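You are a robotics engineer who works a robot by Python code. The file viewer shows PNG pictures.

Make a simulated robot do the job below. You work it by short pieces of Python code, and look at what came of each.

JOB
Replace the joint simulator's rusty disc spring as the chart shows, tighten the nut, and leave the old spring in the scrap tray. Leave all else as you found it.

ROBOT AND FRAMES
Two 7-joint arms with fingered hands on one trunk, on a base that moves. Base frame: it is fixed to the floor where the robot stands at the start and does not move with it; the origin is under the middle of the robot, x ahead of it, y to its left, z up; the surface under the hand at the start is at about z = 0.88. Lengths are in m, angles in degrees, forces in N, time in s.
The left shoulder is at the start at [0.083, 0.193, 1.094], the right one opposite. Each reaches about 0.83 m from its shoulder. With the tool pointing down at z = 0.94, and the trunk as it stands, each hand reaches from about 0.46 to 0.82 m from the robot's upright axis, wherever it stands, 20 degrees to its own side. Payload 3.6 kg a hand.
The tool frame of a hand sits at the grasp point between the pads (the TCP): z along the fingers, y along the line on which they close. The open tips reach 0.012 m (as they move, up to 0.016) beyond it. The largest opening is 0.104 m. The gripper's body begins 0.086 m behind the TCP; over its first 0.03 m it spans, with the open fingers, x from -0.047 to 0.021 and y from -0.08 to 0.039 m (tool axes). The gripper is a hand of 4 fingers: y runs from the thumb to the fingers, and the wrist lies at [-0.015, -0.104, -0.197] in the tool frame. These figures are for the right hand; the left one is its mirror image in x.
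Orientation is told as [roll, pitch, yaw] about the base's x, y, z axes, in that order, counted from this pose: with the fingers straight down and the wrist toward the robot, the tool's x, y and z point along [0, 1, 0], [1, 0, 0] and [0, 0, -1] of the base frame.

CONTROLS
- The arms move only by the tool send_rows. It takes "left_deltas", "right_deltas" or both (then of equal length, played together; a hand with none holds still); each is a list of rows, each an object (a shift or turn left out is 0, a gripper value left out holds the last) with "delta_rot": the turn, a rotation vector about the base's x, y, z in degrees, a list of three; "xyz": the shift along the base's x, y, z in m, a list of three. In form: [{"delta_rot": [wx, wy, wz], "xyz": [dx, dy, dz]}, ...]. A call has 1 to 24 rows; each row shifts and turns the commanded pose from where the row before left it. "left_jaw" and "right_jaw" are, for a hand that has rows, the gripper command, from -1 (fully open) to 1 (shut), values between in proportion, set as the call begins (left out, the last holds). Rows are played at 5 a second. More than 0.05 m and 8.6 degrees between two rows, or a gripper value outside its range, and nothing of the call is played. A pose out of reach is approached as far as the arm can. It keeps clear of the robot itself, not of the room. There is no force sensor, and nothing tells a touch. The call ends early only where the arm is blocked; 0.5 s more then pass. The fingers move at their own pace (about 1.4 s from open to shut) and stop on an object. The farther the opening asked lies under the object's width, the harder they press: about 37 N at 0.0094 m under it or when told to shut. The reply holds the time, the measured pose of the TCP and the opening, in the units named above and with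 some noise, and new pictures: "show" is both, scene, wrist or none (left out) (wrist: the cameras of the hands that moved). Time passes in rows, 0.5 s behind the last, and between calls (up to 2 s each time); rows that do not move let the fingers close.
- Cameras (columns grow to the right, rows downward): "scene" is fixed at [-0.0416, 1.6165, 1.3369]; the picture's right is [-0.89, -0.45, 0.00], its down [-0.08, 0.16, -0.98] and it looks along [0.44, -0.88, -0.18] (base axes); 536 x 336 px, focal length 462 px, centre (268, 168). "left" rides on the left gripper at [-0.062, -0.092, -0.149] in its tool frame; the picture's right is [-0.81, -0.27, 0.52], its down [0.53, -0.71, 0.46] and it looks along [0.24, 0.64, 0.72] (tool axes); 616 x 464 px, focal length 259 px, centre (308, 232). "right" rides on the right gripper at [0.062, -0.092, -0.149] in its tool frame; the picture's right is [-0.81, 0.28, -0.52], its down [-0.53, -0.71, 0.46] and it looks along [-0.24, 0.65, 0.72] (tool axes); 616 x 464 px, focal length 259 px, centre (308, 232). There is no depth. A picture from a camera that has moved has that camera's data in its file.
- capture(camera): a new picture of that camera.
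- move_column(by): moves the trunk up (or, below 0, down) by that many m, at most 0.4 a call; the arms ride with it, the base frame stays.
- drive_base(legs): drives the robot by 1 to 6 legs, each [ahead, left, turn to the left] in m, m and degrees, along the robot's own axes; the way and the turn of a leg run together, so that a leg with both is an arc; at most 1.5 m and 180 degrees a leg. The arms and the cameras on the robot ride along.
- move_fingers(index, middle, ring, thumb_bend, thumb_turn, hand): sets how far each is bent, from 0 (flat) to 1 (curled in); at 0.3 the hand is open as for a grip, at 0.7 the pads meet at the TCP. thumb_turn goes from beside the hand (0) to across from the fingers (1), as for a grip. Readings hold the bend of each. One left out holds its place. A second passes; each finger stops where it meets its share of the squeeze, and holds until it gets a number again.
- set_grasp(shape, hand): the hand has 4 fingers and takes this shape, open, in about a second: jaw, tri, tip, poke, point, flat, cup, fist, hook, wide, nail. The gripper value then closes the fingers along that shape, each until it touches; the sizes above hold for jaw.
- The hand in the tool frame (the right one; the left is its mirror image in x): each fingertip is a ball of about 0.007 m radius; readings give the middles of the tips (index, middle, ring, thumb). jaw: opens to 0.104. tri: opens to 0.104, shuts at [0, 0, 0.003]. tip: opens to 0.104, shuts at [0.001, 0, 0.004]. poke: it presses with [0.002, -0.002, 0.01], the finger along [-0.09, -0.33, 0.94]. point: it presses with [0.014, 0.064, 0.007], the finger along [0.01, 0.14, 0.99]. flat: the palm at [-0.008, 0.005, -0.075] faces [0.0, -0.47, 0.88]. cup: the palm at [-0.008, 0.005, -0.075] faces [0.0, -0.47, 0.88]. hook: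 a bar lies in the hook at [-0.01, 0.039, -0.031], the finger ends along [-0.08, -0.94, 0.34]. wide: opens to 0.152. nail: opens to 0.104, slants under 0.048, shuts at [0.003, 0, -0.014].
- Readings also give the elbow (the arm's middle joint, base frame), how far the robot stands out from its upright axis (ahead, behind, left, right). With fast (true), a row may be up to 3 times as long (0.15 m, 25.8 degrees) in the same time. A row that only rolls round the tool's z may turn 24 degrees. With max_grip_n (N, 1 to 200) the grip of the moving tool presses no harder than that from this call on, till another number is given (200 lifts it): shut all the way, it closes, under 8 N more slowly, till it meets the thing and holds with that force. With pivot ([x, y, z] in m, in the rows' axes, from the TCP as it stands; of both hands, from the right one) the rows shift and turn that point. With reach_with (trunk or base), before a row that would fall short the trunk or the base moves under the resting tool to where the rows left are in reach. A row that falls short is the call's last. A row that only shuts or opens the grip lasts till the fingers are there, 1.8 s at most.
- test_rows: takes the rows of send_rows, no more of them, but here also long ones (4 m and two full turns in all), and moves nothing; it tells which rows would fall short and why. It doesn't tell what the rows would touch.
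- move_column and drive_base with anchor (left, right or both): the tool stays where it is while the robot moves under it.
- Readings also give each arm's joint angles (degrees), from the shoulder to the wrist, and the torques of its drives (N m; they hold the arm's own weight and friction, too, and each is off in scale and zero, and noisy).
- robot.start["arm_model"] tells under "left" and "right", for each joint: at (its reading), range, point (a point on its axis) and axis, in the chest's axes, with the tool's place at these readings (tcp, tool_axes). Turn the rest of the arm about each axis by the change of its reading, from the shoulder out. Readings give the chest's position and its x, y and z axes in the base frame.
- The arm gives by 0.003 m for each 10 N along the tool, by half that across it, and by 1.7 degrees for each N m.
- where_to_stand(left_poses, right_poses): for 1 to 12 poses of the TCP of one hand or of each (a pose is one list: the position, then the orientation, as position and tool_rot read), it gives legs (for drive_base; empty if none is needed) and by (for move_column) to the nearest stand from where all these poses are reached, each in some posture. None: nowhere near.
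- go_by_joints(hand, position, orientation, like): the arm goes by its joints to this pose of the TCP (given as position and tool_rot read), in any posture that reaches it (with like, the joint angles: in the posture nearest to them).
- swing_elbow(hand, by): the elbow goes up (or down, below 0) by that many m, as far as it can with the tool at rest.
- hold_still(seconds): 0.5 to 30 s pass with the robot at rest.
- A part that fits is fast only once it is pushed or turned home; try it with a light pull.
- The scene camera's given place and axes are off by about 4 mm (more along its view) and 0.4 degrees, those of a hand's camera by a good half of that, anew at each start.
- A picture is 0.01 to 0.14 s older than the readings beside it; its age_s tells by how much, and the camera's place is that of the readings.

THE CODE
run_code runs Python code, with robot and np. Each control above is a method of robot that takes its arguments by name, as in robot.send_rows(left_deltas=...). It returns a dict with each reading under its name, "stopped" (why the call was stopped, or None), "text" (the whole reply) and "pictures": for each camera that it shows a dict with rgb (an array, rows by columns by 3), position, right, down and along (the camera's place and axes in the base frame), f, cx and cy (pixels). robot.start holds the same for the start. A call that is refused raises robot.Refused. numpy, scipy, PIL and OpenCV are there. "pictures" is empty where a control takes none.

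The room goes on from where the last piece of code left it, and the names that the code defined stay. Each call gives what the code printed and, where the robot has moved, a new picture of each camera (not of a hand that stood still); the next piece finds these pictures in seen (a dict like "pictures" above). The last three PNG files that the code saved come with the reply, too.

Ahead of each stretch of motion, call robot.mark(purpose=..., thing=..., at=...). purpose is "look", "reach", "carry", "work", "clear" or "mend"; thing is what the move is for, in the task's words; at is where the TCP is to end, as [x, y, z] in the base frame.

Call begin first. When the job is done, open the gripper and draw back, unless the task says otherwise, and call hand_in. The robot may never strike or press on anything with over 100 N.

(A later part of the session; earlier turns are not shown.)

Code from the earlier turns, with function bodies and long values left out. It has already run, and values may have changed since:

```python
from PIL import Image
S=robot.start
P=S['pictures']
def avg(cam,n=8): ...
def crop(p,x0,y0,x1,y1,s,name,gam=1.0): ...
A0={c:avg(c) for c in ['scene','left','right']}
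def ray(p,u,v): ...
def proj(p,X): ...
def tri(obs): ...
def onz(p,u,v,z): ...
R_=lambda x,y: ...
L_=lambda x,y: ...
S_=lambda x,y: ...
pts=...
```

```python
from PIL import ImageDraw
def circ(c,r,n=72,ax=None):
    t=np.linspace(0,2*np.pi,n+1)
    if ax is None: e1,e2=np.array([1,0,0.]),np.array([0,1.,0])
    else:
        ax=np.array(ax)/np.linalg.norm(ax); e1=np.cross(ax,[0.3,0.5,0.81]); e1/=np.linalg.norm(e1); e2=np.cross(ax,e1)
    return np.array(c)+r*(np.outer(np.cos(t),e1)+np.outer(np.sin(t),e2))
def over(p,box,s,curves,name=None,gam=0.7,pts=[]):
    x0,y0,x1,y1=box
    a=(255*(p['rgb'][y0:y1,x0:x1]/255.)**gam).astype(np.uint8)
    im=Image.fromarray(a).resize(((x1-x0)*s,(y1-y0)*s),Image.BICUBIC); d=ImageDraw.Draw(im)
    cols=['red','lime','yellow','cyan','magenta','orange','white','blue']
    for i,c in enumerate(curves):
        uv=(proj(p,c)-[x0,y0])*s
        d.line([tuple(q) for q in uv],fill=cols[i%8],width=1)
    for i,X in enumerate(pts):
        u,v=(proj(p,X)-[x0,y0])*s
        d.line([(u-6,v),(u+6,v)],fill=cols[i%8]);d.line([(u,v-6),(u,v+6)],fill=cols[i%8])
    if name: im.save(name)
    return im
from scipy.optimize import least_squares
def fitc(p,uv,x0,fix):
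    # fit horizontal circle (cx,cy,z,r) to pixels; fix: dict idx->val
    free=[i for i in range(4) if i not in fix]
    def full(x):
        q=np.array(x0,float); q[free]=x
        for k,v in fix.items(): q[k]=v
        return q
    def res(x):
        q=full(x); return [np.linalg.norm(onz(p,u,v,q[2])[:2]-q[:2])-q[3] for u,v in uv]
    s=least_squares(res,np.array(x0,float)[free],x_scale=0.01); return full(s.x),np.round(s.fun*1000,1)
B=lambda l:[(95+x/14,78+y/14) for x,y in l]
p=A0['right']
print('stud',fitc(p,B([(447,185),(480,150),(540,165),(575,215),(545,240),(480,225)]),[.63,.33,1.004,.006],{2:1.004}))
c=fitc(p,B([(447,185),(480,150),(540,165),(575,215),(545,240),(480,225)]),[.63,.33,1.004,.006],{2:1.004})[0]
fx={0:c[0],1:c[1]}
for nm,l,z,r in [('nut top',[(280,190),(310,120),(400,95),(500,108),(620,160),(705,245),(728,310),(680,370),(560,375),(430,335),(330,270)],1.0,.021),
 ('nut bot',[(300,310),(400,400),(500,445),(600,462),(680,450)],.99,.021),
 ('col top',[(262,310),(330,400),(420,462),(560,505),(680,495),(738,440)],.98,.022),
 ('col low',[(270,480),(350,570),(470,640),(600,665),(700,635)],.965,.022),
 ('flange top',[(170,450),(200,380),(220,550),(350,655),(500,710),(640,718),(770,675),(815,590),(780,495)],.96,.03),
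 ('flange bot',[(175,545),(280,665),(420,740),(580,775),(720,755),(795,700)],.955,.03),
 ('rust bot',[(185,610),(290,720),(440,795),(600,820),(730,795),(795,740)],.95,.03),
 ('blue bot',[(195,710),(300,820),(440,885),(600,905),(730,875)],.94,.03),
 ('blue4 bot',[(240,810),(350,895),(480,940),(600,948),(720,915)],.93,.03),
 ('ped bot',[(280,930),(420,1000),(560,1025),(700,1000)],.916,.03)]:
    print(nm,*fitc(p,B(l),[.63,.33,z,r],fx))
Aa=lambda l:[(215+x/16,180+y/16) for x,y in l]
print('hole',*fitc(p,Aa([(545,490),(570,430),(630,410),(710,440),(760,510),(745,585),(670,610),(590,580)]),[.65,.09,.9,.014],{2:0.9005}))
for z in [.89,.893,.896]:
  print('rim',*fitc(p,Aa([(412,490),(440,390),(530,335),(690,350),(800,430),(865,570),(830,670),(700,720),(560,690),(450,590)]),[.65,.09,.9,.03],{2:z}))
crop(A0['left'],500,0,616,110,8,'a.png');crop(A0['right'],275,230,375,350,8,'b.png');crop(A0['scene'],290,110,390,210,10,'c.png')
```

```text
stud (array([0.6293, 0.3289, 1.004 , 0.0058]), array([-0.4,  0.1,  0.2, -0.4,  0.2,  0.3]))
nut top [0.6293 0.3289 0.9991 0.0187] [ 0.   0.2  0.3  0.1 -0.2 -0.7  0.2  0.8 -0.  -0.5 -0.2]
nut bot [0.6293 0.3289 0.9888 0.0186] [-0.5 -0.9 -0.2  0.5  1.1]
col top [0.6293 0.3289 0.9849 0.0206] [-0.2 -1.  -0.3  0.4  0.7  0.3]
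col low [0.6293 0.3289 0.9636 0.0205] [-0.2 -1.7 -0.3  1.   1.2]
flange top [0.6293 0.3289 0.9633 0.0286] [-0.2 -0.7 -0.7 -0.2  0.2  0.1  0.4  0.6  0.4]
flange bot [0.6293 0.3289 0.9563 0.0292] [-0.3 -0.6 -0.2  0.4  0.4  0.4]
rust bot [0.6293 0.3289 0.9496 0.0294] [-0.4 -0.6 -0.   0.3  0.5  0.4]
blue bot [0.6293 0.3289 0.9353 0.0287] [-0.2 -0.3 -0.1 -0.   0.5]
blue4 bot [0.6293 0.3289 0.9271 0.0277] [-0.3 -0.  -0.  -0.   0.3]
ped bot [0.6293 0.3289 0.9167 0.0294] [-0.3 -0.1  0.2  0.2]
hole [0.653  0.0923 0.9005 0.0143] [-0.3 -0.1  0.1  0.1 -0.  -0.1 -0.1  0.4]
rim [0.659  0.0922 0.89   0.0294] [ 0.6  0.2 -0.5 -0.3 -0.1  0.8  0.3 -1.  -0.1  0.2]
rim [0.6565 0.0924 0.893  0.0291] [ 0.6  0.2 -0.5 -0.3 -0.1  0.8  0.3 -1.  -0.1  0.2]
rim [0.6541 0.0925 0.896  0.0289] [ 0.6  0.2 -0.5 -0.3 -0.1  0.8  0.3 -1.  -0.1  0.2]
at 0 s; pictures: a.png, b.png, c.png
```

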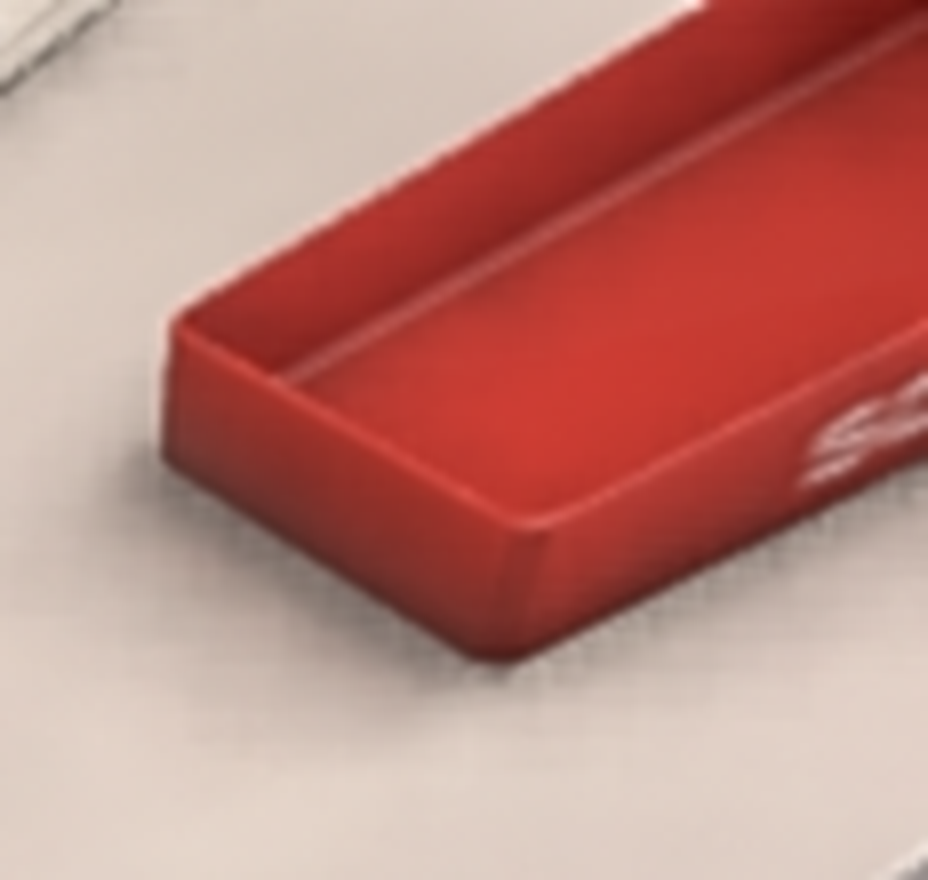

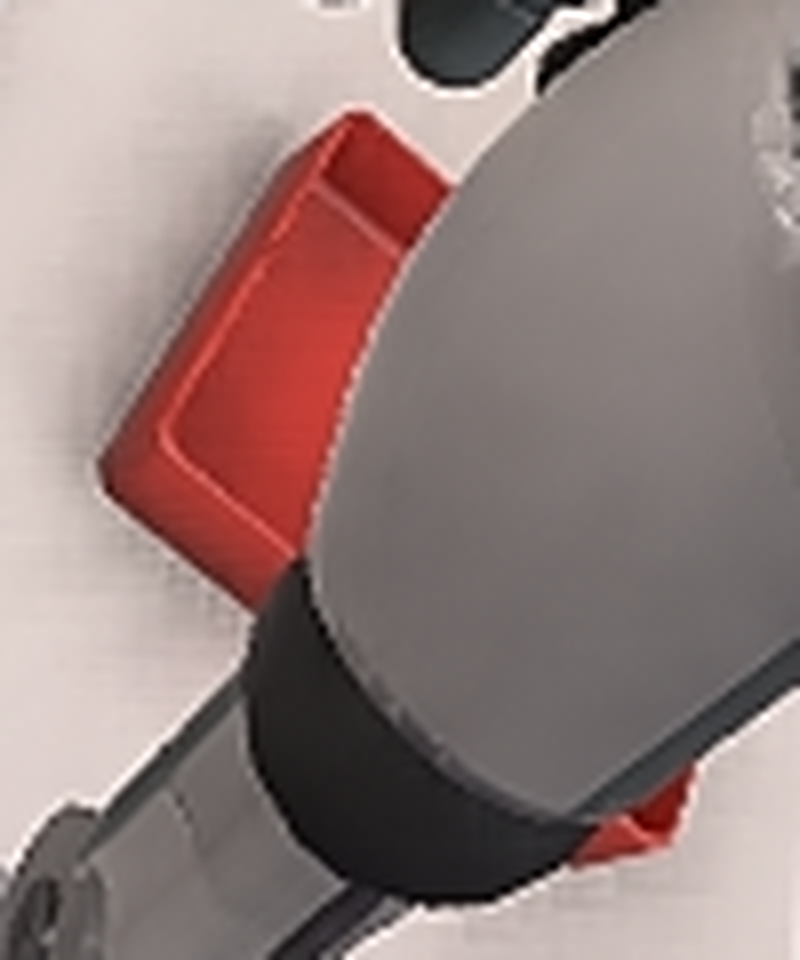

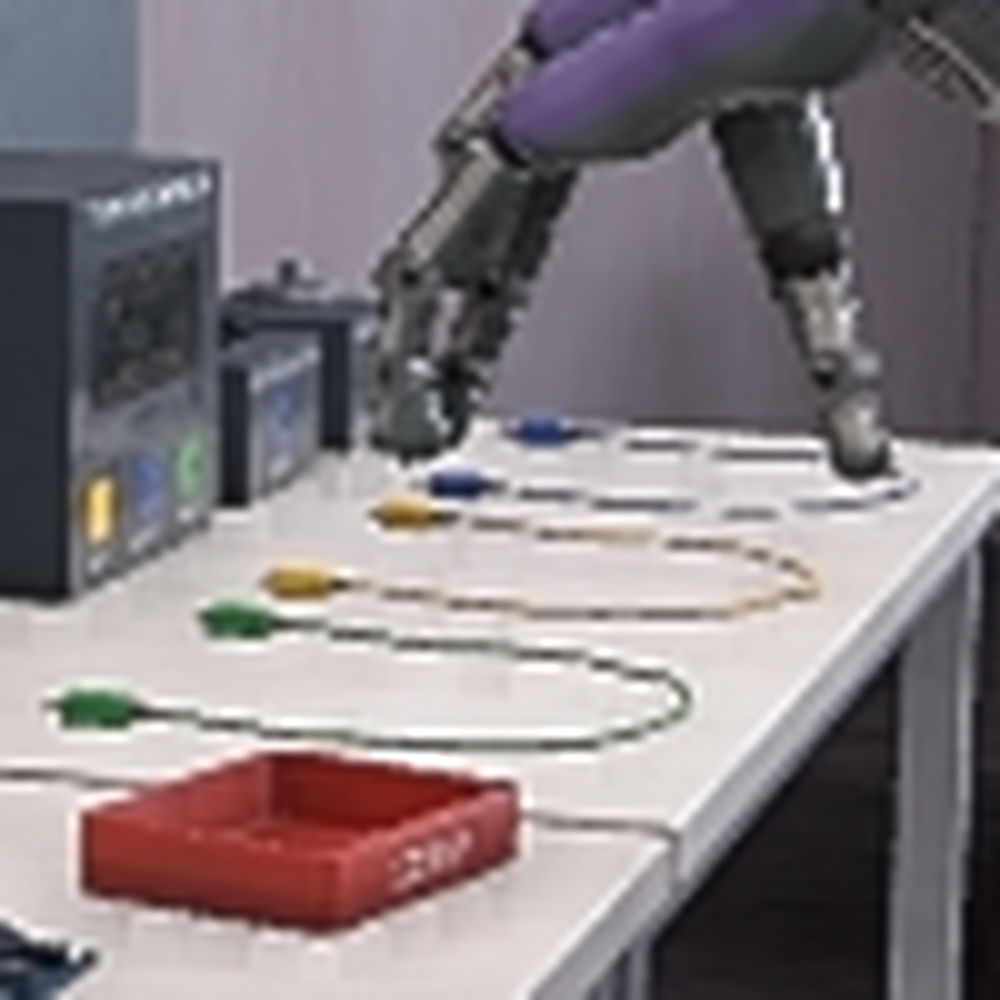

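```python
from scipy.spatial.transform import Rotation as Ro, Slerp
R0=np.array([[0,1,0],[1,0,0],[0,0,-1.]]).T
def RM(rpy): return Ro.from_euler('xyz',rpy,degrees=True).as_matrix()@R0
def RPY(R): return Ro.from_matrix(R@R0.T).as_euler('xyz',degrees=True)
def Yaw(y): return RM([0,0,y])
AM=S['arm_model']
last=S
def chest(r=None):
    r=r or last
    return np.array(r['chest position']),np.array(r['chest axes']).T
def fk(h,q,ch=None,full=False):
    m=AM[h];cp,cR=ch or chest()
    Rm=np.eye(3);t=np.zeros(3);ps=[];axs=[]
    for i in range(7):
        a=np.array(m['axis'][i]);a=a/np.linalg.norm(a);p0=np.array(m['point'][i])
        ps.append(cp+cR@(Rm@p0+t));axs.append(cR@Rm@a)
        Ri=Ro.from_rotvec(a*np.radians(q[i]-m['at'][i])).as_matrix()
        t=t+Rm@(p0-Ri@p0);Rm=Rm@Ri
    pos=cp+cR@(Rm@np.array(m['tcp'])+t);R=cR@Rm@np.array(m['tool_axes']).T
    return (pos,R,ps,axs) if full else (pos,R)
def ik(h,pos,R,q0,ch=None,margin=3,it=60):
    lim=np.array(AM[h]['range']);lo=lim[:,0]+margin;hi=lim[:,1]-margin
    q=np.clip(np.array(q0,float),lo,hi)
    for k in range(it):
        p,Rr,ps,axs=fk(h,q,ch,True)
        e=np.r_[pos-p,0.2*Ro.from_matrix(R@Rr.T).as_rotvec()]
        if np.linalg.norm(e)<2e-4: return q,0.
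        J=np.array([np.r_[np.cross(a,p-o),0.2*a] for a,o in zip(axs,ps)]).T
        act=np.ones(7)
        for _ in range(3):
            Ja=J*act;dq=Ja.T@np.linalg.solve(Ja@Ja.T+1e-4*np.eye(6),e)
            bad=((q<=lo)&(dq<0))|((q>=hi)&(dq>0))
            if not bad.any():break
            act[bad]=0
        dq=np.degrees(dq);dq*=min(1,15/np.abs(dq).max())
        q=np.clip(q+dq,lo,hi)
    return q,np.linalg.norm(e)
for h in ['left','right']:
    p_,R_m,ps,axs=fk(h,S[h+'_joint angles'],full=True);print(p_,RPY(R_m),np.array(ps))
ST=np.array([0.6293,0.3289,1.004])
def rows_to(p0,Ra,p1,Rb,n=None,vmax=0.045,wmax=8.0):
    dp=np.array(p1)-p0;rv=Ro.from_matrix(Rb@Ra.T).as_rotvec(degrees=True)
    n=n or max(1,int(np.ceil(max(np.linalg.norm(dp)/vmax,np.linalg.norm(rv)/wmax))))
    return [{'xyz':(dp/n).tolist(),'delta_rot':(rv/n).tolist()} for i in range(n)]
pl=np.array(S['left_position'])
for sg in [1,-1]:
    rows=rows_to(pl,Yaw(0),[ST[0],ST[1],0.997],Yaw(0),n=1)+[{'delta_rot':[0,0,10*sg]}]*22
    print(robot.test_rows(left_deltas=rows)['text'])
```

```text
[0.3059 0.4029 1.1517] [-0.0147  0.0374  0.0721] [[ 0.0818  0.1254  1.0942]
 [ 0.0818  0.1934  1.0942]
 [ 0.0355  0.2692  1.1238]
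 [-0.0508  0.452   1.2115]
 [ 0.0282  0.4571  1.267 ]
 [ 0.2016  0.4178  1.349 ]
 [ 0.2347  0.4178  1.305 ]]
[0.416  0.0511 1.1557] [-0.0352 -0.0457  0.0396] [[ 0.0818 -0.1238  1.0942]
 [ 0.0818 -0.1918  1.0942]
 [ 0.1628 -0.2115  1.1368]
 [ 0.3515 -0.2309  1.2487]
 [ 0.3553 -0.1451  1.2929]
 [ 0.3113  0.0361  1.3529]
 [ 0.3445  0.0362  1.309 ]]
left hand would fall short: row 14, 15, 16, 17, 18, 19, 20, 21, 22, 23 (row 14: joint 6 at its end (1 is at the shoulder); short by 0.001 m and 5.0 degrees; no clear posture reaches the last pose from here; it does with the base 0.2 m ahead and 0.0 to the left; with reach_with the robot looks for a place from which the rows are in reach)
left fingertips at the last pose, as now bent (base frame): [[0.581, 0.296, 0.994], [0.591, 0.283, 0.993], [0.601, 0.269, 0.997], [0.674, 0.367, 0.995]]
left hand would fall short: row 10, 11, 12, 13, 14, 15, 16, 17, 18, 19, 20, 21, 22, 23 (row 10: joint 2 at its end (1 is at the shoulder); short by 0.001 m and 10.0 degrees; no clear posture reaches the last pose from here; it does with the base 0.1 m ahead and 0.0 to the left; it does with the tool turned by [-19.0, -23.0, 0.0] degrees about the base axes; with reach_with the robot looks for a place from which the rows are in reach)
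left fingertips at the last pose, as now bent (base frame): [[0.588, 0.371, 0.994], [0.577, 0.358, 0.993], [0.565, 0.346, 0.997], [0.674, 0.291, 0.995]]
at 0 s; pictures: scene
```

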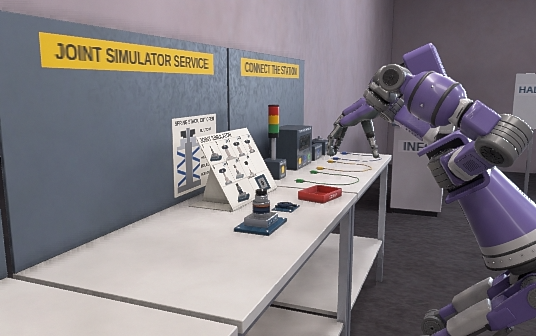

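```python
CMD={h:[np.array(S[h+'_position']),RM(S[h+'_tool_rot'])] for h in ['left','right']}
CMD['left'][1]=Yaw(0);CMD['right'][1]=Yaw(0)
LOG=[]
def jaw(w): return float(np.clip(1-2*w/0.104,-1,1))
def pose(h,r=None):
    r=r or last; return np.array(r[h+'_position']),RM(r[h+'_tool_rot'])
def tipsW(h,r=None):
    r=r or last; p,R=pose(h,r); return p+np.array(r[h+'_fingertips'])@R.T
def rep(h,r=None):
    r=r or last; p,R=pose(h,r)
    print(h,'t',r['clock'],'pos',p,'rot',r[h+'_tool_rot'],'err mm',np.round((p-CMD[h][0])*1000,1),'deg',np.round(Ro.from_matrix(R@CMD[h][1].T).as_rotvec(degrees=True),1),'w',r[h+'_width'],'stop',r['stopped'])
    print('   tips',np.round(np.array(r[h+'_fingertips'])*1000,1).tolist(),'bend',r[h+'_bend'])
    print('   q',r[h+'_joint angles'],'tau',r[h+'_joint torques'])
def plan(h,wps,v=0.04,w=7.5,n=None,ease=True,smooth=0):
    # wps: list of (pos,R); returns poses per row along the polyline with eased timing
    ps=[CMD[h][0]]+[np.array(a,float) for a,b in wps];Rs=[CMD[h][1]]+[b for a,b in wps]
    L=[max(np.linalg.norm(ps[i+1]-ps[i])/v,np.degrees(Ro.from_matrix(Rs[i+1]@Rs[i].T).magnitude())/w,1e-6) for i in range(len(wps))]
    s=np.r_[0,np.cumsum(L)]
    if n is None: n=max(1,int(np.ceil(s[-1]+(1.4 if ease and s[-1]>1 else 0))))
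    wt=np.ones(n)
    if ease and n>=3:
        wt[0]=wt[-1]=0.45
        if n>=6: wt[1]=wt[-2]=0.85
    u=np.cumsum(wt)/wt.sum()*s[-1];u[-1]=s[-1]
    sl=Slerp(s,Ro.from_matrix(Rs))
    Pp=np.stack([np.interp(u,s,np.array(ps)[:,k]) for k in range(3)],1)
    for _ in range(smooth):
        Q=np.vstack([ps[0],Pp]);Pp[:-1]=0.25*Q[:-2]+0.5*Q[1:-1]+0.25*Q[2:]
    return [(Pp[i],sl(min(u[i],s[-1])).as_matrix()) for i in range(n)]
def torows(h,poses):
    p,R=CMD[h];rows=[]
    for a,b in poses:
        rows.append({'xyz':(a-p).tolist(),'delta_rot':Ro.from_matrix(b@R.T).as_rotvec(degrees=True).tolist()});p,R=a,b
    return rows
def play(left=None,right=None,lw=None,rw=None,test=False,**kw):
    global last
    d={}
    n=max(len(x) for x in (left,right) if x is not None)
    for h,x in (('left',left),('right',right)):
        if x is not None:
            x=list(x)+[x[-1]]*(n-len(x)); d[h+'_deltas']=torows(h,x)
    if test:
        print(n,'rows:',robot.test_rows(**d)['text']);return
    if lw is not None:d['left_jaw']=jaw(lw)
    if rw is not None:d['right_jaw']=jaw(rw)
    last=robot.send_rows(**d,**kw);LOG.append(last)
    for h,x in (('left',left),('right',right)):
        if x is not None:
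            CMD[h]=[np.array(x[-1][0]),np.array(x[-1][1])]; rep(h)
    if last['stopped'] or 'short' in last['text']: print(last['text'])
    return last
def hold(h,n=1): return [(CMD[h][0].copy(),CMD[h][1].copy())]*n
tgt=np.array([ST[0],ST[1],1.04])
pa=plan('left',[(tgt+[-0.03,0.005,0.035],Yaw(-62)),(tgt,Yaw(-70))],smooth=1)
play(left=pa,test=True)
robot.mark(purpose='reach',thing='nut',at=[ST[0],ST[1],1.002])
last=robot.set_grasp(shape='tri',hand='left');rep('left')
r=play(left=pa,lw=0.06,show='wrist')
print(r['text'])
```

```text
11 rows: every row is in reach
left fingertips at the last pose, as now bent (base frame): [[0.643, 0.272, 1.037], [0.66, 0.277, 1.036], [0.676, 0.282, 1.04], [0.609, 0.384, 1.038]]
left t 0.9 pos [0.307  0.4017 1.1516] rot [0.0, 0.0, 0.0] err mm [0.  0.  0.1] deg [0. 0. 0.] w 0.1021 stop None
   tips [[-7.8, 58.2, 3.4], [9.3, 58.7, 3.3], [25.2, -6.8, -51.8], [-0.6, -59.1, 2.1]] bend [0.31, 0.3, 0.93, 0.3, 0.97]
   q [90.4, 125.9, -20.0, 117.9, 121.8, -78.6, 11.9] tau [-0.69, 6.33, 5.19, -3.19, -0.15, 0.66, 0.05]
left t 3.6 pos [0.6296 0.3282 1.0385] rot [-0.1, -0.4, -69.9] err mm [ 0.3 -0.7 -1.5] deg [-0.4 -0.   0.1] w 0.0603 stop None
   tips [[-9.5, 36.2, 4.3], [9.3, 36.7, 3.9], [25.3, -6.9, -54.5], [-0.5, -38.0, 3.2]] bend [0.47, 0.47, 0.95, 0.47, 1.0]
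   q [-35.0, 142.9, 62.7, 30.3, 146.9, -90.5, -76.3] tau [17.73, 3.02, 3.43, -1.53, 0.53, 0.19, 0.08]
clock: 3.6
left_position: [0.6296, 0.3282, 1.0385]
left_tool_rot: [-0.1, -0.4, -69.9]
left_width: 0.0603
left_shape: tri
left_bend: [0.47, 0.47, 0.95, 0.47, 1.0]
left_fingertips: [[-0.0095, 0.0362, 0.0043], [0.0093, 0.0367, 0.0039], [0.0253, -0.0069, -0.0545], [-0.0005, -0.038, 0.0032]]
left_joint angles: [-35.0, 142.9, 62.7, 30.3, 146.9, -90.5, -76.3]
left_joint torques: [17.73, 3.02, 3.43, -1.53, 0.53, 0.19, 0.08]
left_elbow: [0.3338, 0.3594, 1.182]
right_position: [0.4163, 0.051, 1.1558]
right_tool_rot: [0.0, 0.1, 0.0]
right_width: 0.1038
right_shape: jaw
right_bend: [0.3, 0.3, 0.3, 0.3, 0.97]
right_fingertips: [[0.0062, 0.0573, 0.0027], [-0.0112, 0.0588, 0.0039], [-0.0286, 0.059, 0.0003], [0.0003, -0.0586, 0.0025]]
right_joint angles: [150.4, 12.2, -67.3, 104.6, -94.2, 112.2, -90.3]
right_joint torques: [12.63, 1.2, 6.68, -2.28, -0.5, -0.12, 0.03]
right_elbow: [0.3527, -0.2324, 1.2502]
left joints allow a turn about the tool's z of: [0.0, -150.0]
trunk travel left (down, up): [-0.325, 0.211]
robot x, y, heading: [0.0003, -0.0008, 0.3]
stands out: [0.682, 0.279, 0.508, 0.293]
chest position: [0.066, 0.0002, 1.1072]
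chest axes: [[0.8399, 0.0001, -0.5427], [-0.0001, 1.0, 0.0], [0.5427, 0.0, 0.8399]]
at 4 s; pictures: scene, left
```

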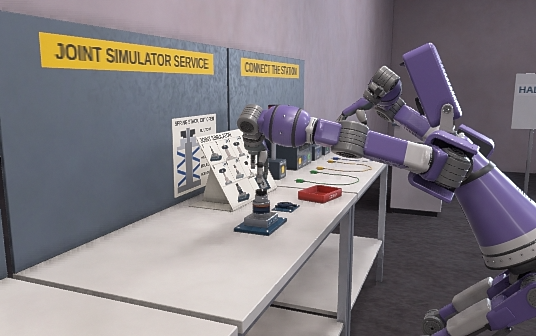

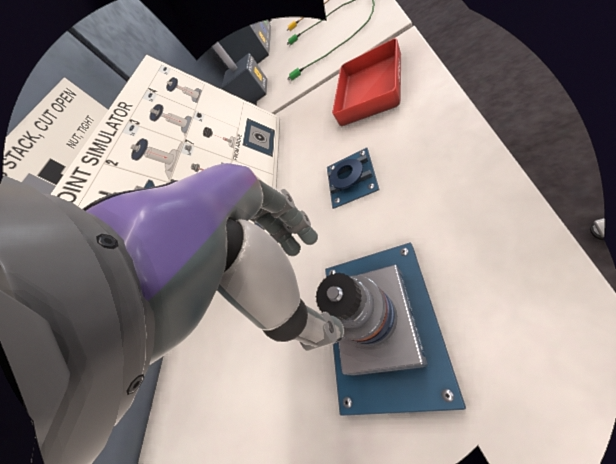

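```python
L1=avg('left',4)
print({a:b for a,b in L1.items() if a!='rgb'})
def stack(c):
    return [circ([c[0],c[1],z],r) for z,r in [(1.004,.006),(0.999,.0185),(0.988,.0185),(0.984,.0205),(0.963,.029),(0.956,.029),(0.951,.029),(0.9165,.029)]]
over(L1,(295,255,410,360),11,stack(ST),'a.png',0.6)
over(L1,(295,255,410,360),11,[],'b.png',0.6)
over(L1,(315,135,395,215),14,[circ([0.6535,0.0925,0.9005],.0143),circ([0.6535,0.0925,0.896],.029)],'c.png',0.6)
```

```text
{'position': array([0.5397, 0.3973, 1.1887]), 'right': array([-0.8555, -0.0242, -0.5171]), 'down': array([ 0.2543,  0.8505, -0.4605]), 'along': array([ 0.4509, -0.5254, -0.7215]), 'f': 258.7, 'cx': 308.0, 'cy': 232.0, 'age_s': 0.032}
at 4 s; pictures: a.png, b.png, c.png
```

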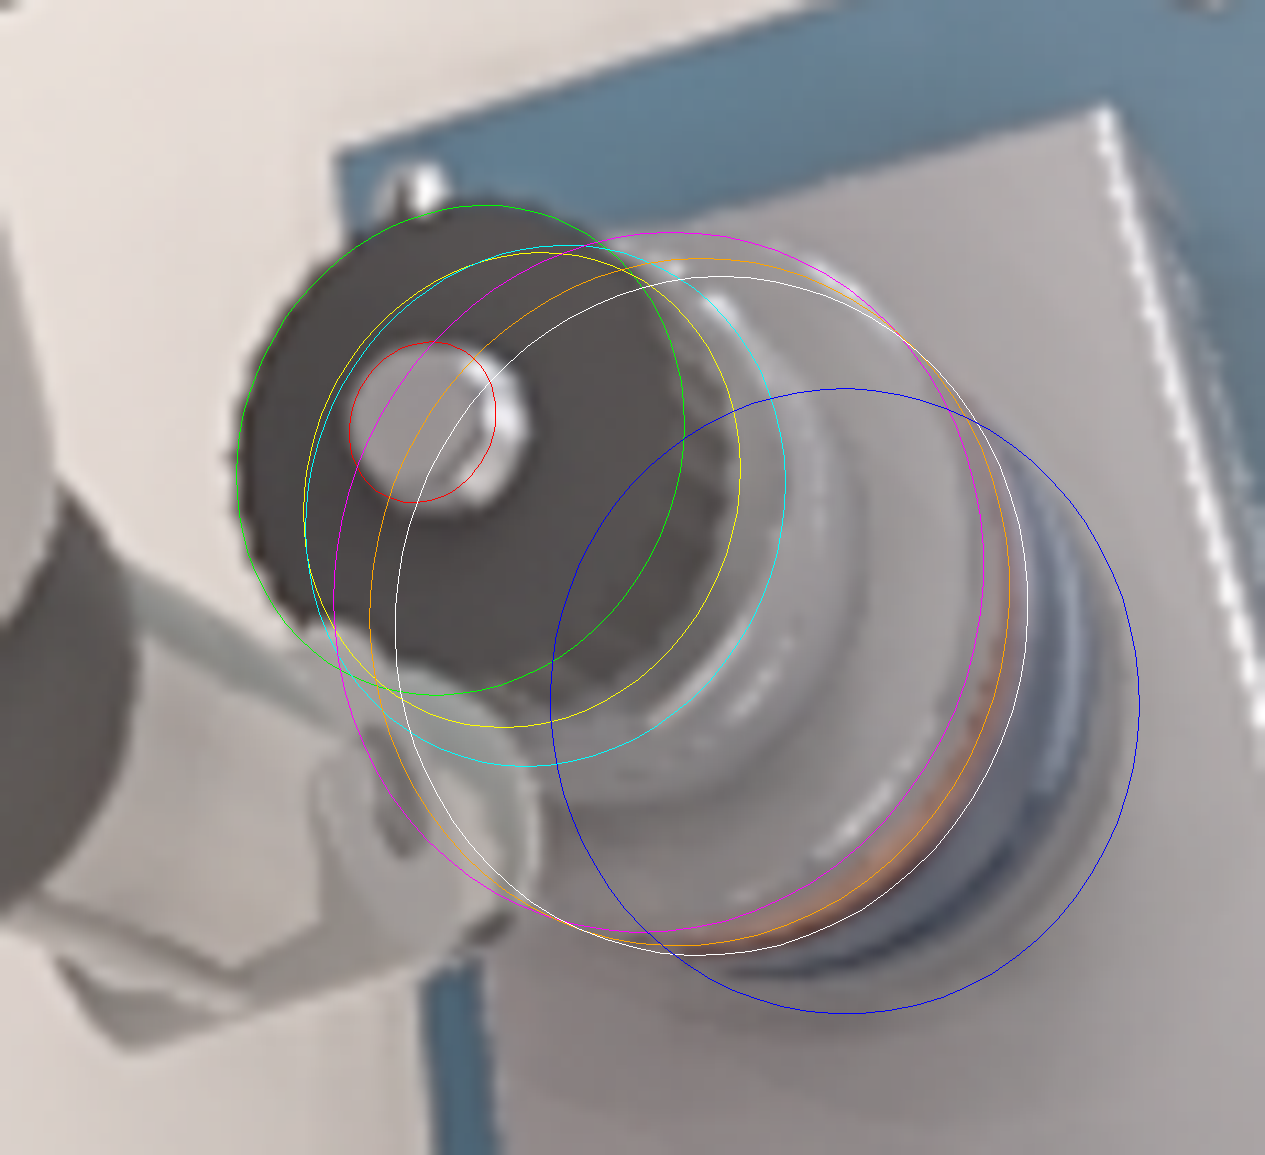

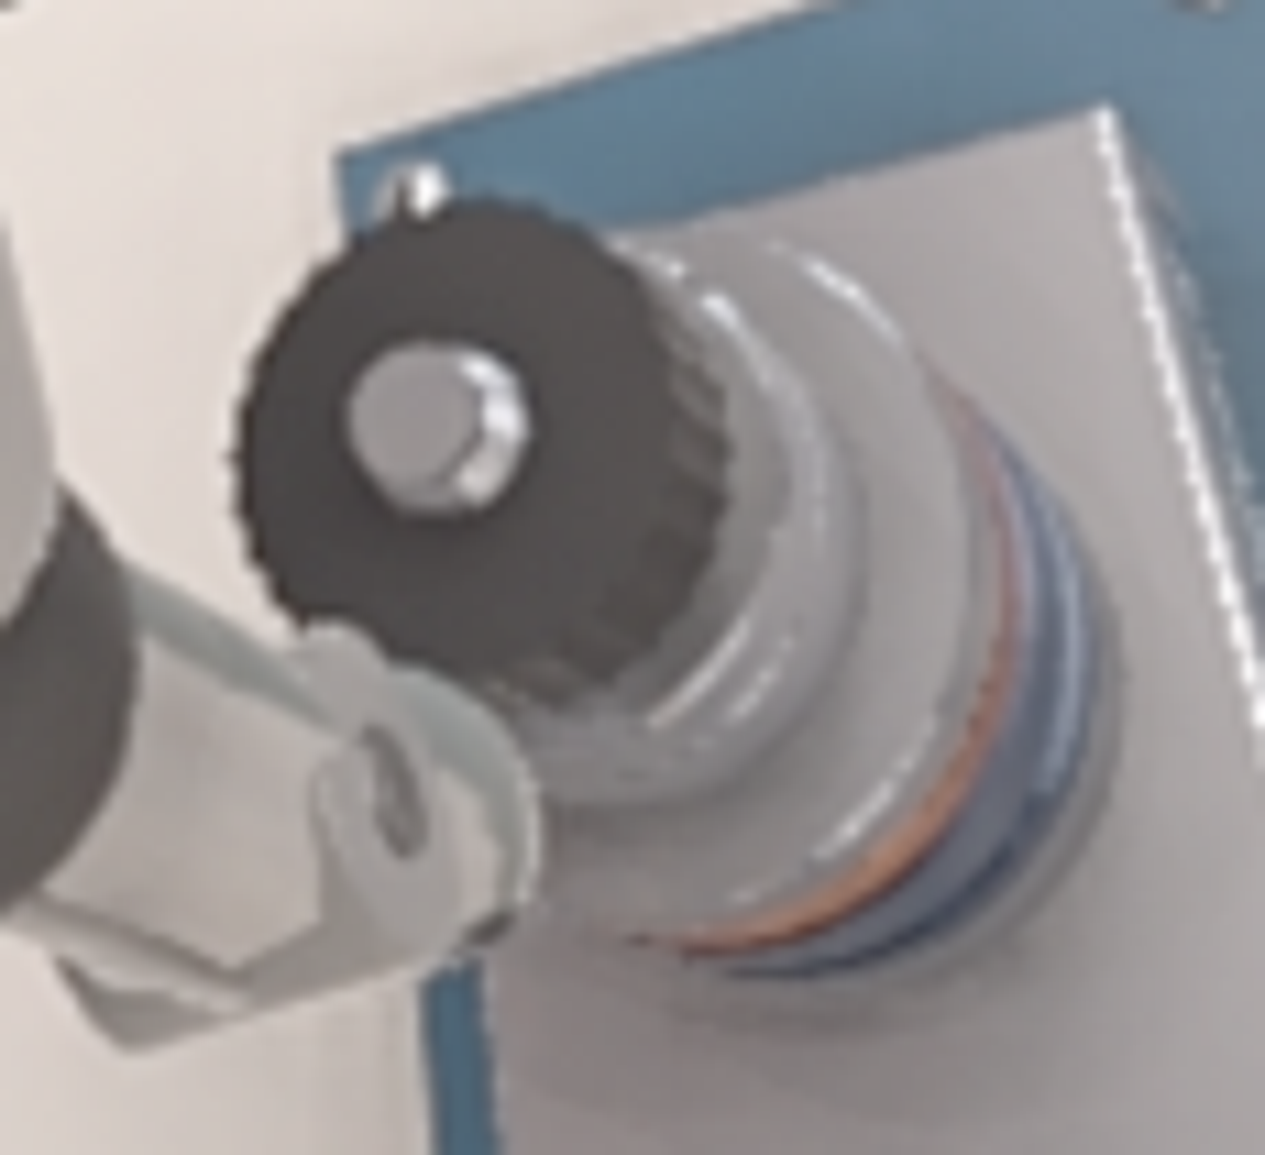

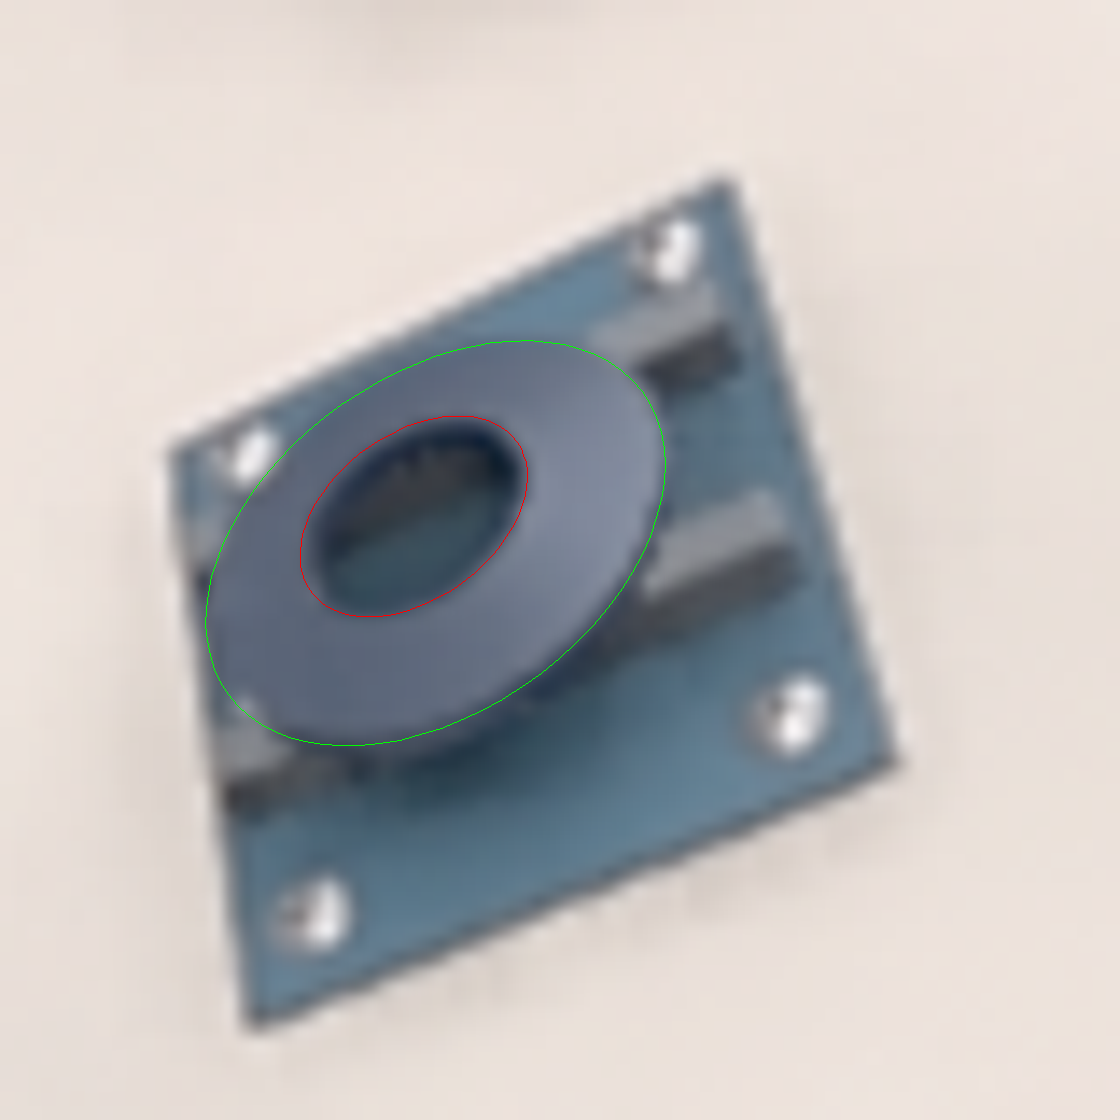

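```python
C=np.array([0.6295,0.3289])
play(left=plan('left',[([C[0],C[1]+0.0003,0.999],Yaw(-70))],n=4))
r=play(left=hold('left'),lw=0.0,max_grip_n=30,show='wrist')
L2=avg('left',3)
over(L2,(250,215,390,345),9,stack(ST)[:4],'a.png',0.6,pts=tipsW('left'))
print(tipsW('left'))
```

```text
left t 4.8 pos [0.6287 0.3297 0.9983] rot [-0.1, 0.0, -69.7] err mm [-0.8  0.5 -0.7] deg [-0.   0.1  0.3] w 0.0603 stop None
   tips [[-9.5, 36.2, 4.3], [9.3, 36.7, 3.9], [25.3, -6.9, -54.5], [-0.5, -38.0, 3.2]] bend [0.47, 0.47, 0.95, 0.47, 1.0]
   q [-38.0, 138.4, 67.8, 38.4, 141.8, -85.2, -74.8] tau [17.17, 2.64, 4.36, -1.16, 0.65, 0.18, 0.05]
left t 6.7 pos [0.6284 0.3301 0.9982] rot [-0.1, -0.1, -69.6] err mm [-1.1  0.9 -0.8] deg [-0.1  0.1  0.4] w 0.0258 stop None
   tips [[-10.2, 20.0, 3.8], [9.8, 19.9, 2.7], [25.3, -7.2, -60.9], [-0.3, -23.0, 3.0]] bend [0.6, 0.61, 0.99, 0.57, 1.0]
   q [-38.0, 138.3, 67.7, 38.5, 141.8, -85.1, -74.8] tau [17.94, 3.93, 4.82, -1.65, 0.74, 0.18, 0.05]
[[0.6258 0.3078 0.9945]
 [0.6445 0.3149 0.9955]
 [0.6497 0.3458 1.059 ]
 [0.6201 0.3515 0.9952]]
at 7 s; pictures: scene, left, a.png
```

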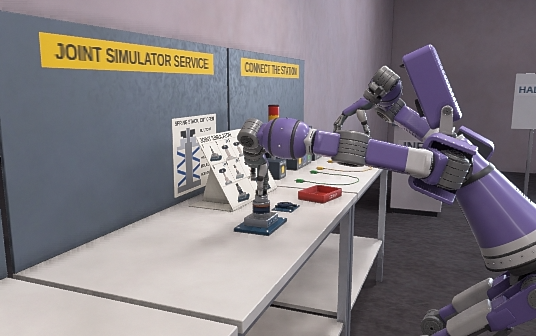

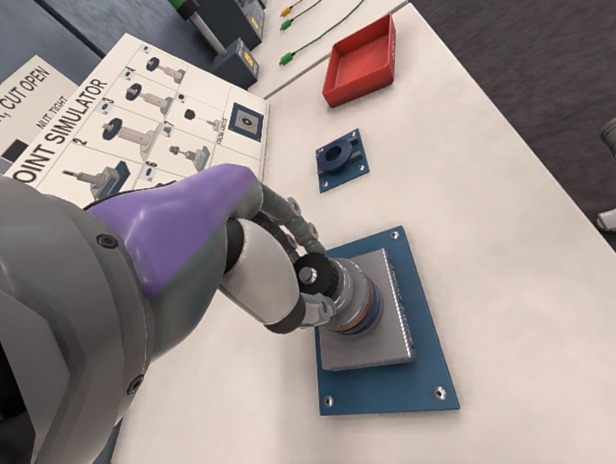

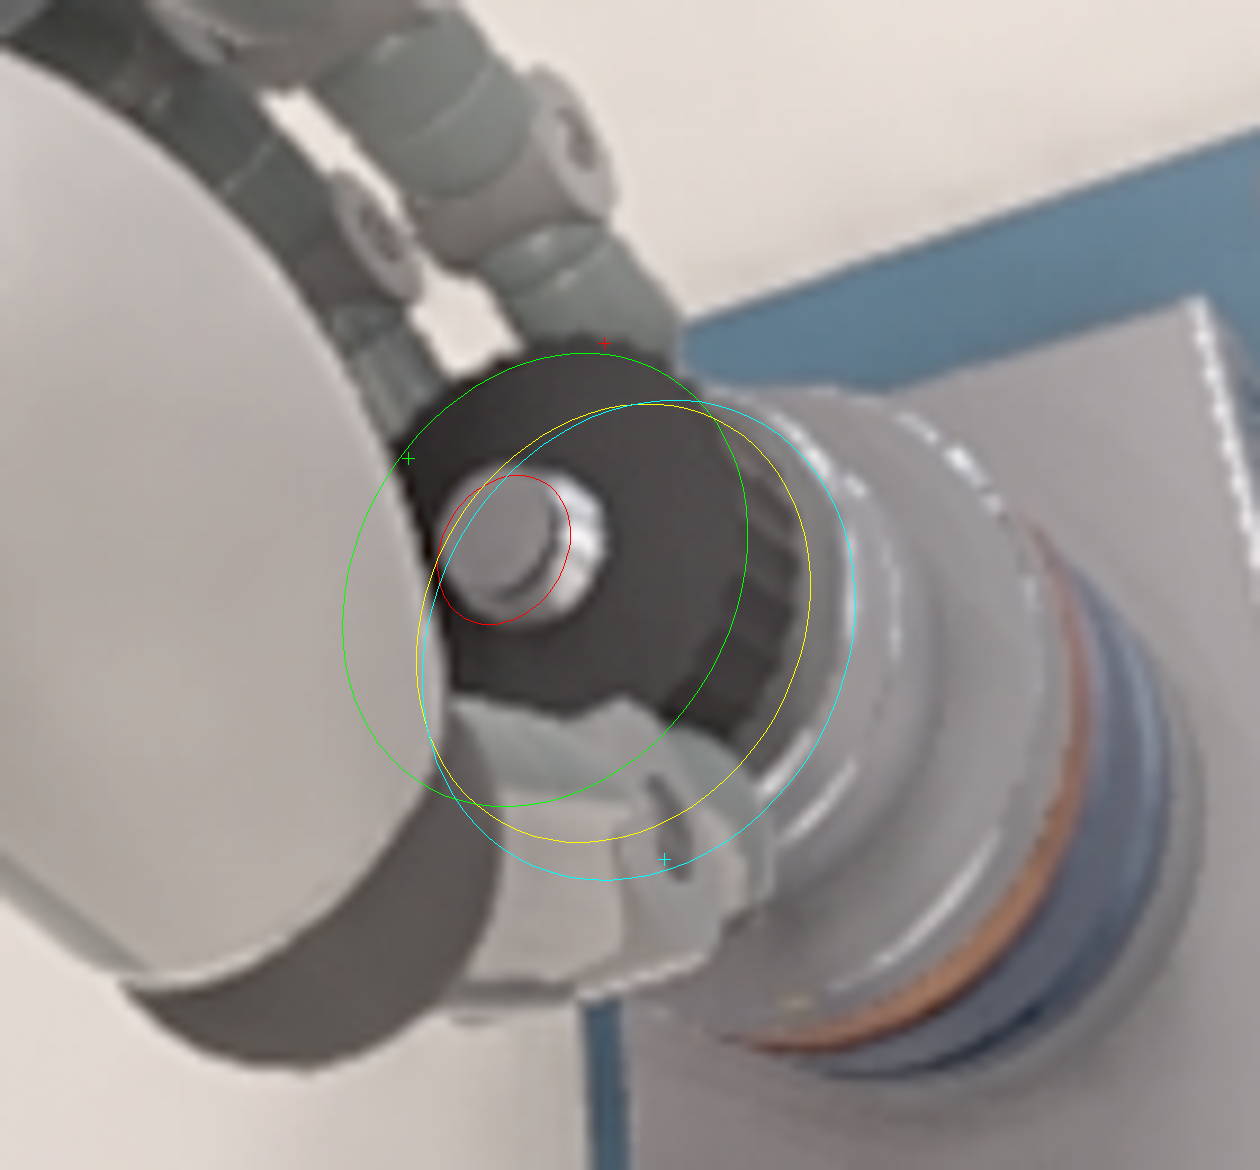

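```python
def turn(h,y0,y1,dz=0,step=12,dxy=(0,0)):
    n=int(np.ceil(abs(y1-y0)/step+1.1));wt=np.ones(n);wt[0]=wt[-1]=0.45
    u=np.cumsum(wt)/wt.sum();p=CMD[h][0]
    return [(p+np.array([dxy[0],dxy[1],dz])*a,Yaw(y0+(y1-y0)*a)) for a in u]
pa=turn('left',-70,110,dz=0.0005)
play(left=pa,test=True)
robot.mark(purpose='work',thing='nut',at=[C[0],C[1],0.9995])
r=play(left=pa,show='wrist')
L3=avg('left',3)
over(L3,(250,215,390,345),9,stack(ST)[:4],'a.png',0.6,pts=tipsW('left'))
print(tipsW('left'))
```

```text
17 rows: left hand would fall short: row 16, 17 (row 16: joint 2, 6 at its end (1 is at the shoulder); short by 0.001 m and 14.0 degrees; another posture of the arm reaches the last pose; with reach_with the robot looks for a place from which the rows are in reach)
left fingertips at the last pose, as now bent (base frame): [[0.632, 0.351, 0.995], [0.613, 0.344, 0.996], [0.608, 0.314, 1.06], [0.637, 0.307, 0.996]]
left t 10.4 pos [0.6331 0.3407 0.9974] rot [-0.9, -0.5, 91.4] err mm [ 3.6 11.5 -2.1] deg [  0.7  -0.8 -18.6] w 0.0053 stop None
   tips [[-7.5, 8.2, 2.7], [4.7, 11.3, 2.6], [23.8, -4.2, -64.9], [10.0, 14.0, -9.8]] bend [0.7, 0.66, 1.0, 0.76, 1.0]
   q [-44.6, 146.2, 86.6, 62.0, 61.8, -113.5, 110.0] tau [18.71, 13.3, 9.07, 4.56, 3.71, -0.87, -0.51]
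clock: 10.4
left_position: [0.6331, 0.3407, 0.9974]
left_tool_rot: [-0.9, -0.5, 91.4]
left_width: 0.0053
left_shape: tri
left_bend: [0.7, 0.66, 1.0, 0.76, 1.0]
left_fingertips: [[-0.0075, 0.0082, 0.0027], [0.0047, 0.0113, 0.0026], [0.0238, -0.0042, -0.0649], [0.01, 0.014, -0.0098]]
left_joint angles: [-44.6, 146.2, 86.6, 62.0, 61.8, -113.5, 110.0]
left_joint torques: [18.71, 13.3, 9.07, 4.56, 3.71, -0.87, -0.51]
left_elbow: [0.3542, 0.3433, 1.1522]
left hand out of reach, approached as far as the arm can: row 16 (row 16: joint 2, 6 at its end (1 is at the shoulder); short by 0.0 m and 11.0 degrees)
right_position: [0.4187, 0.054, 1.156]
right_tool_rot: [-0.1, 0.1, 0.0]
right_width: 0.1038
right_shape: jaw
right_bend: [0.3, 0.3, 0.3, 0.3, 0.97]
right_fingertips: [[0.0062, 0.0573, 0.0027], [-0.0112, 0.0588, 0.0039], [-0.0286, 0.059, 0.0003], [0.0003, -0.0586, 0.0025]]
right_joint angles: [150.6, 12.1, -67.0, 104.4, -94.1, 112.4, -90.4]
right_joint torques: [11.83, 1.16, 6.24, -2.03, -0.56, -0.15, 0.08]
right_elbow: [0.3531, -0.2345, 1.2478]
left joints allow a turn about the tool's z of: [170.0, 0.0]
trunk travel left (down, up): [-0.325, 0.211]
robot x, y, heading: [0.0004, -0.0008, 0.3]
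stands out: [0.713, 0.278, 0.41, 0.289]
chest position: [0.0668, 0.0027, 1.1037]
chest axes: [[0.8382, -0.0016, -0.5453], [0.0001, 1.0, -0.0028], [0.5453, 0.0023, 0.8382]]
[[0.6404 0.3491 0.9949]
 [0.6282 0.3519 0.9948]
 [0.6084 0.3353 1.0619]
 [0.6226 0.3544 1.0072]]
at 10 s; pictures: scene, right, left, a.png
```

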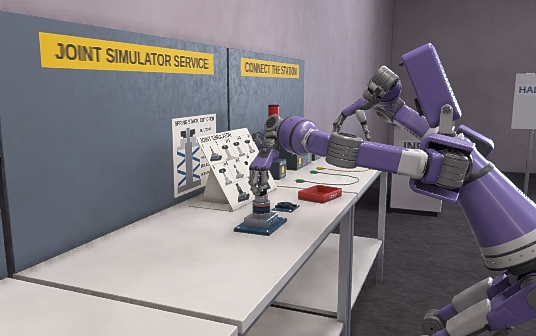

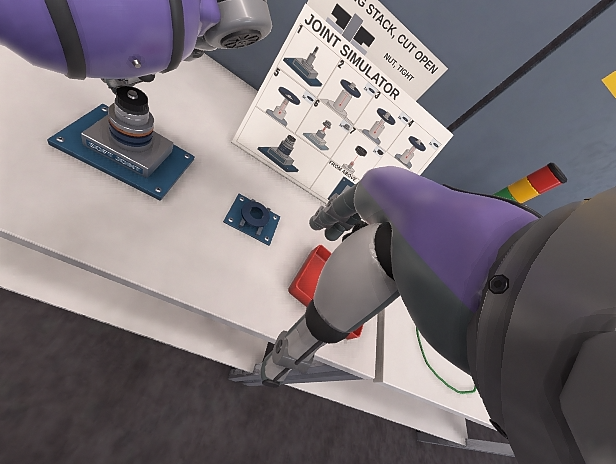

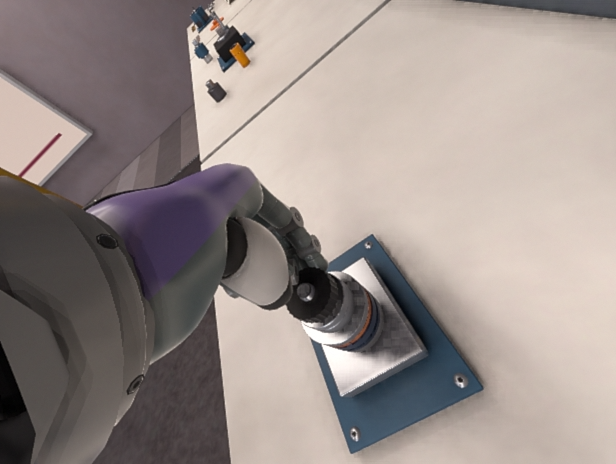

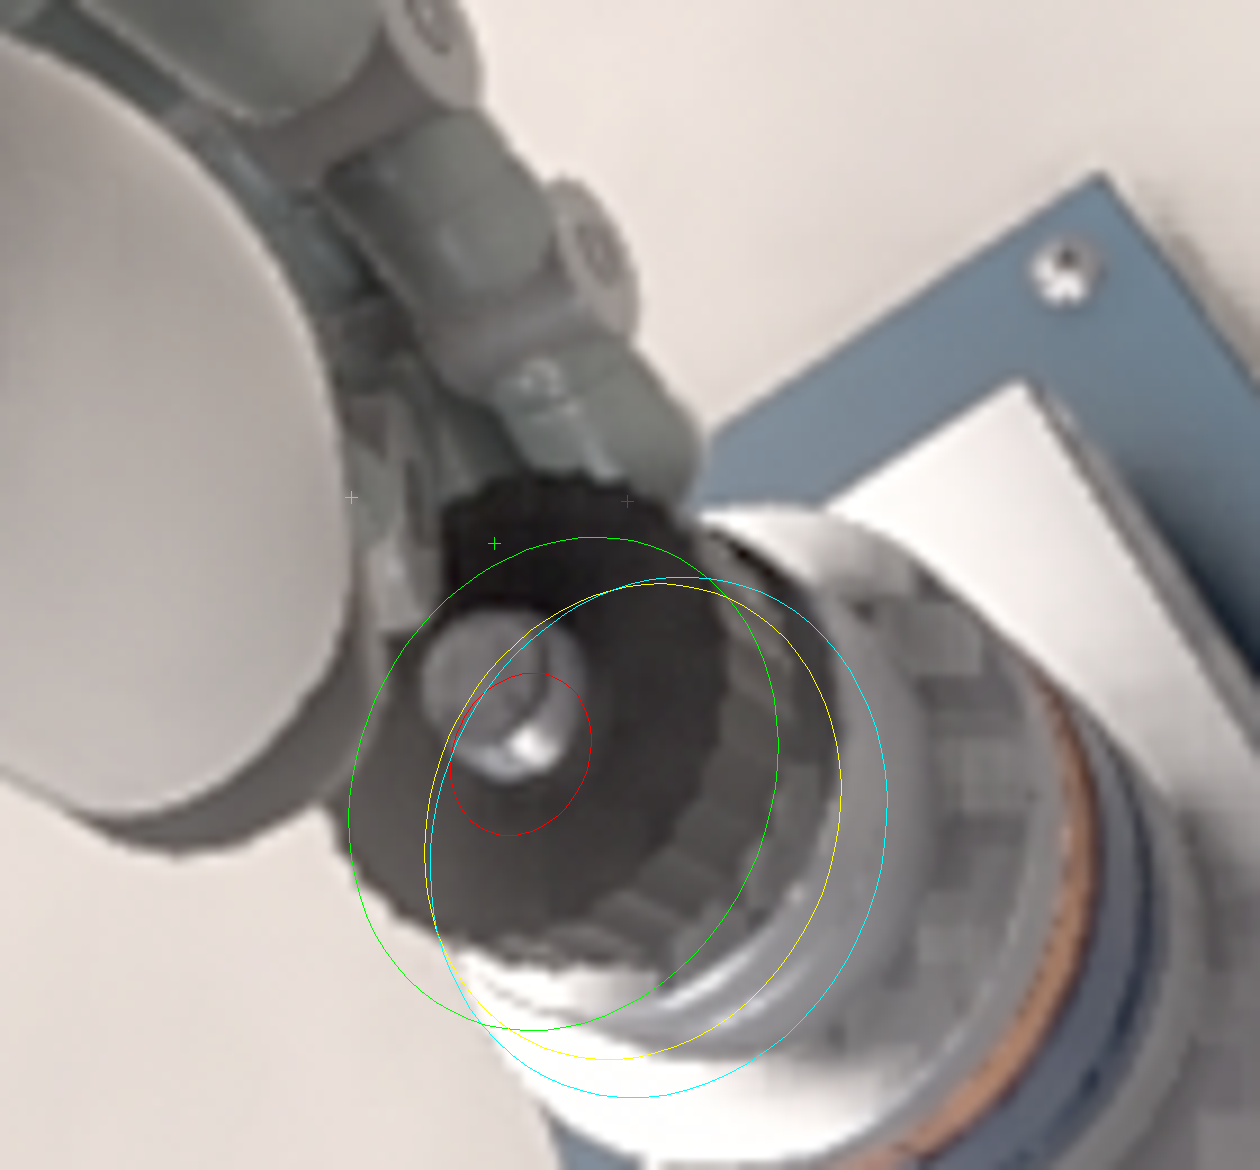

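```python
t=robot.test_rows(left_deltas=[{'xyz':[0,0,0]}]);print(t['text']);print({k:v for k,v in t.items() if k!='text'})
print(tipsW('left'))
R3=avg('right',4)
crop(R3,85,55,180,160,11,'a.png',0.6)
S3=avg('scene',4);crop(S3,235,160,295,225,16,'b.png',0.6)
# postures
rng=np.random.default_rng(0)
lim=np.array(AM['left']['range'])
def sols(h,pos,R,n=30):
    out=[];lim=np.array(AM[h]['range'])
    for i in range(n):
        q,e=ik(h,np.array(pos),R,rng.uniform(lim[:,0],lim[:,1]))
        if e==0: out.append(q)
    return out
import time;t0=time.time()
for y in [-90,0,90,130]:
    ss=sols('left',[C[0],C[1],0.998],Yaw(y),25)
    print(y)
    for q in ss: print('  ',np.round(q),np.round(fk('left',q,full=True)[2][3],2))
print(time.time()-t0)
```

```text
every row is in reach
left fingertips at the last pose, as now bent (base frame): [[0.637, 0.338, 0.996], [0.624, 0.342, 0.996], [0.604, 0.325, 1.065], [0.618, 0.344, 1.009]]
{'stopped': None, 'every row is in reach': '', 'left fingertips at the last pose, as now bent (base frame)': [[0.637, 0.338, 0.996], [0.624, 0.342, 0.996], [0.604, 0.325, 1.065], [0.618, 0.344, 1.009]], 'pictures': {}}
[[0.6404 0.3491 0.9949]
 [0.6282 0.3519 0.9948]
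 [0.6084 0.3353 1.0619]
 [0.6226 0.3544 1.0072]]
-90
code5:36: RuntimeWarning: divide by zero encountered in scalar divide
  dq=np.degrees(dq);dq*=min(1,15/np.abs(dq).max())
0
   [162. -15. 128.  87.  85.  52. 110.] [0.33 0.14 1.27]
   [-63. 123. 118.  87.  68. -80.  26.] [0.28 0.44 1.09]
   [  93.   31.   -8.   87.   33. -106.    5.] [0.33 0.35 0.98]
   [ -4. 137.  24.  87. 113. -38.  25.] [0.25 0.4  1.26]
   [100.  47. -32.  87.  53. -93.  18.] [0.3  0.41 1.03]
   [ 145.   59. -103.   87.   83.  -64.   30.] [0.26 0.45 1.16]
   [153. -20. 114.  87.  96.  63. 110.] [0.35 0.11 1.23]
   [ 166.   52. -136.   87.  -82.   50. -150.] [0.25 0.43 1.22]
   [115. -18.  59.  87. 134.  98. 126.] [0.39 0.12 1.06]
   [ 153.   57. -115.   87.   88.  -59.   31.] [0.25 0.44 1.18]
   [ -1. 144.  14.  87. 127. -31.  18.] [0.25 0.37 1.29]
   [109.  54. -49.  87.  63. -85.  24.] [0.28 0.43 1.06]
90
   [ 109.  -14.   33.   63.  -79. -105.   48.] [0.39 0.13 1.04]
   [ 155.   26. -135.   63.  -85.   95.  -66.] [0.34 0.31 1.23]
   [ 106.   -8.   21.   63.  -68. -112.   50.] [0.39 0.16 1.03]
   [ 149.   30. -121.   63.   84. -102.  114.] [0.34 0.33 1.2 ]
   [ 158.  -16.  144.   63.    1.   64. -100.] [0.35 0.13 1.25]
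   [ 108.  -14.   31.   63.  102.  106. -132.] [0.39 0.14 1.04]
   [ 106.   -8.   21.   63.  -68. -112.   50.] [0.39 0.16 1.03]
   [ 106.   -8.   20.   63.  -67. -112.   50.] [0.39 0.16 1.03]
   [ 106.   -8.   21.   63.  -68. -112.   50.] [0.39 0.16 1.03]
   [ 106.   -8.   20.   63.  -68. -112.   50.] [0.39 0.16 1.03]
   [ 114.  -20.   46.   63.   88.   97. -132.] [0.38 0.11 1.06]
   [ 107.  -11.   26.   63.  -73. -109.   49.] [0.39 0.15 1.03]
130
7.807803153991699
at 10 s; pictures: scene, a.png, b.png
```

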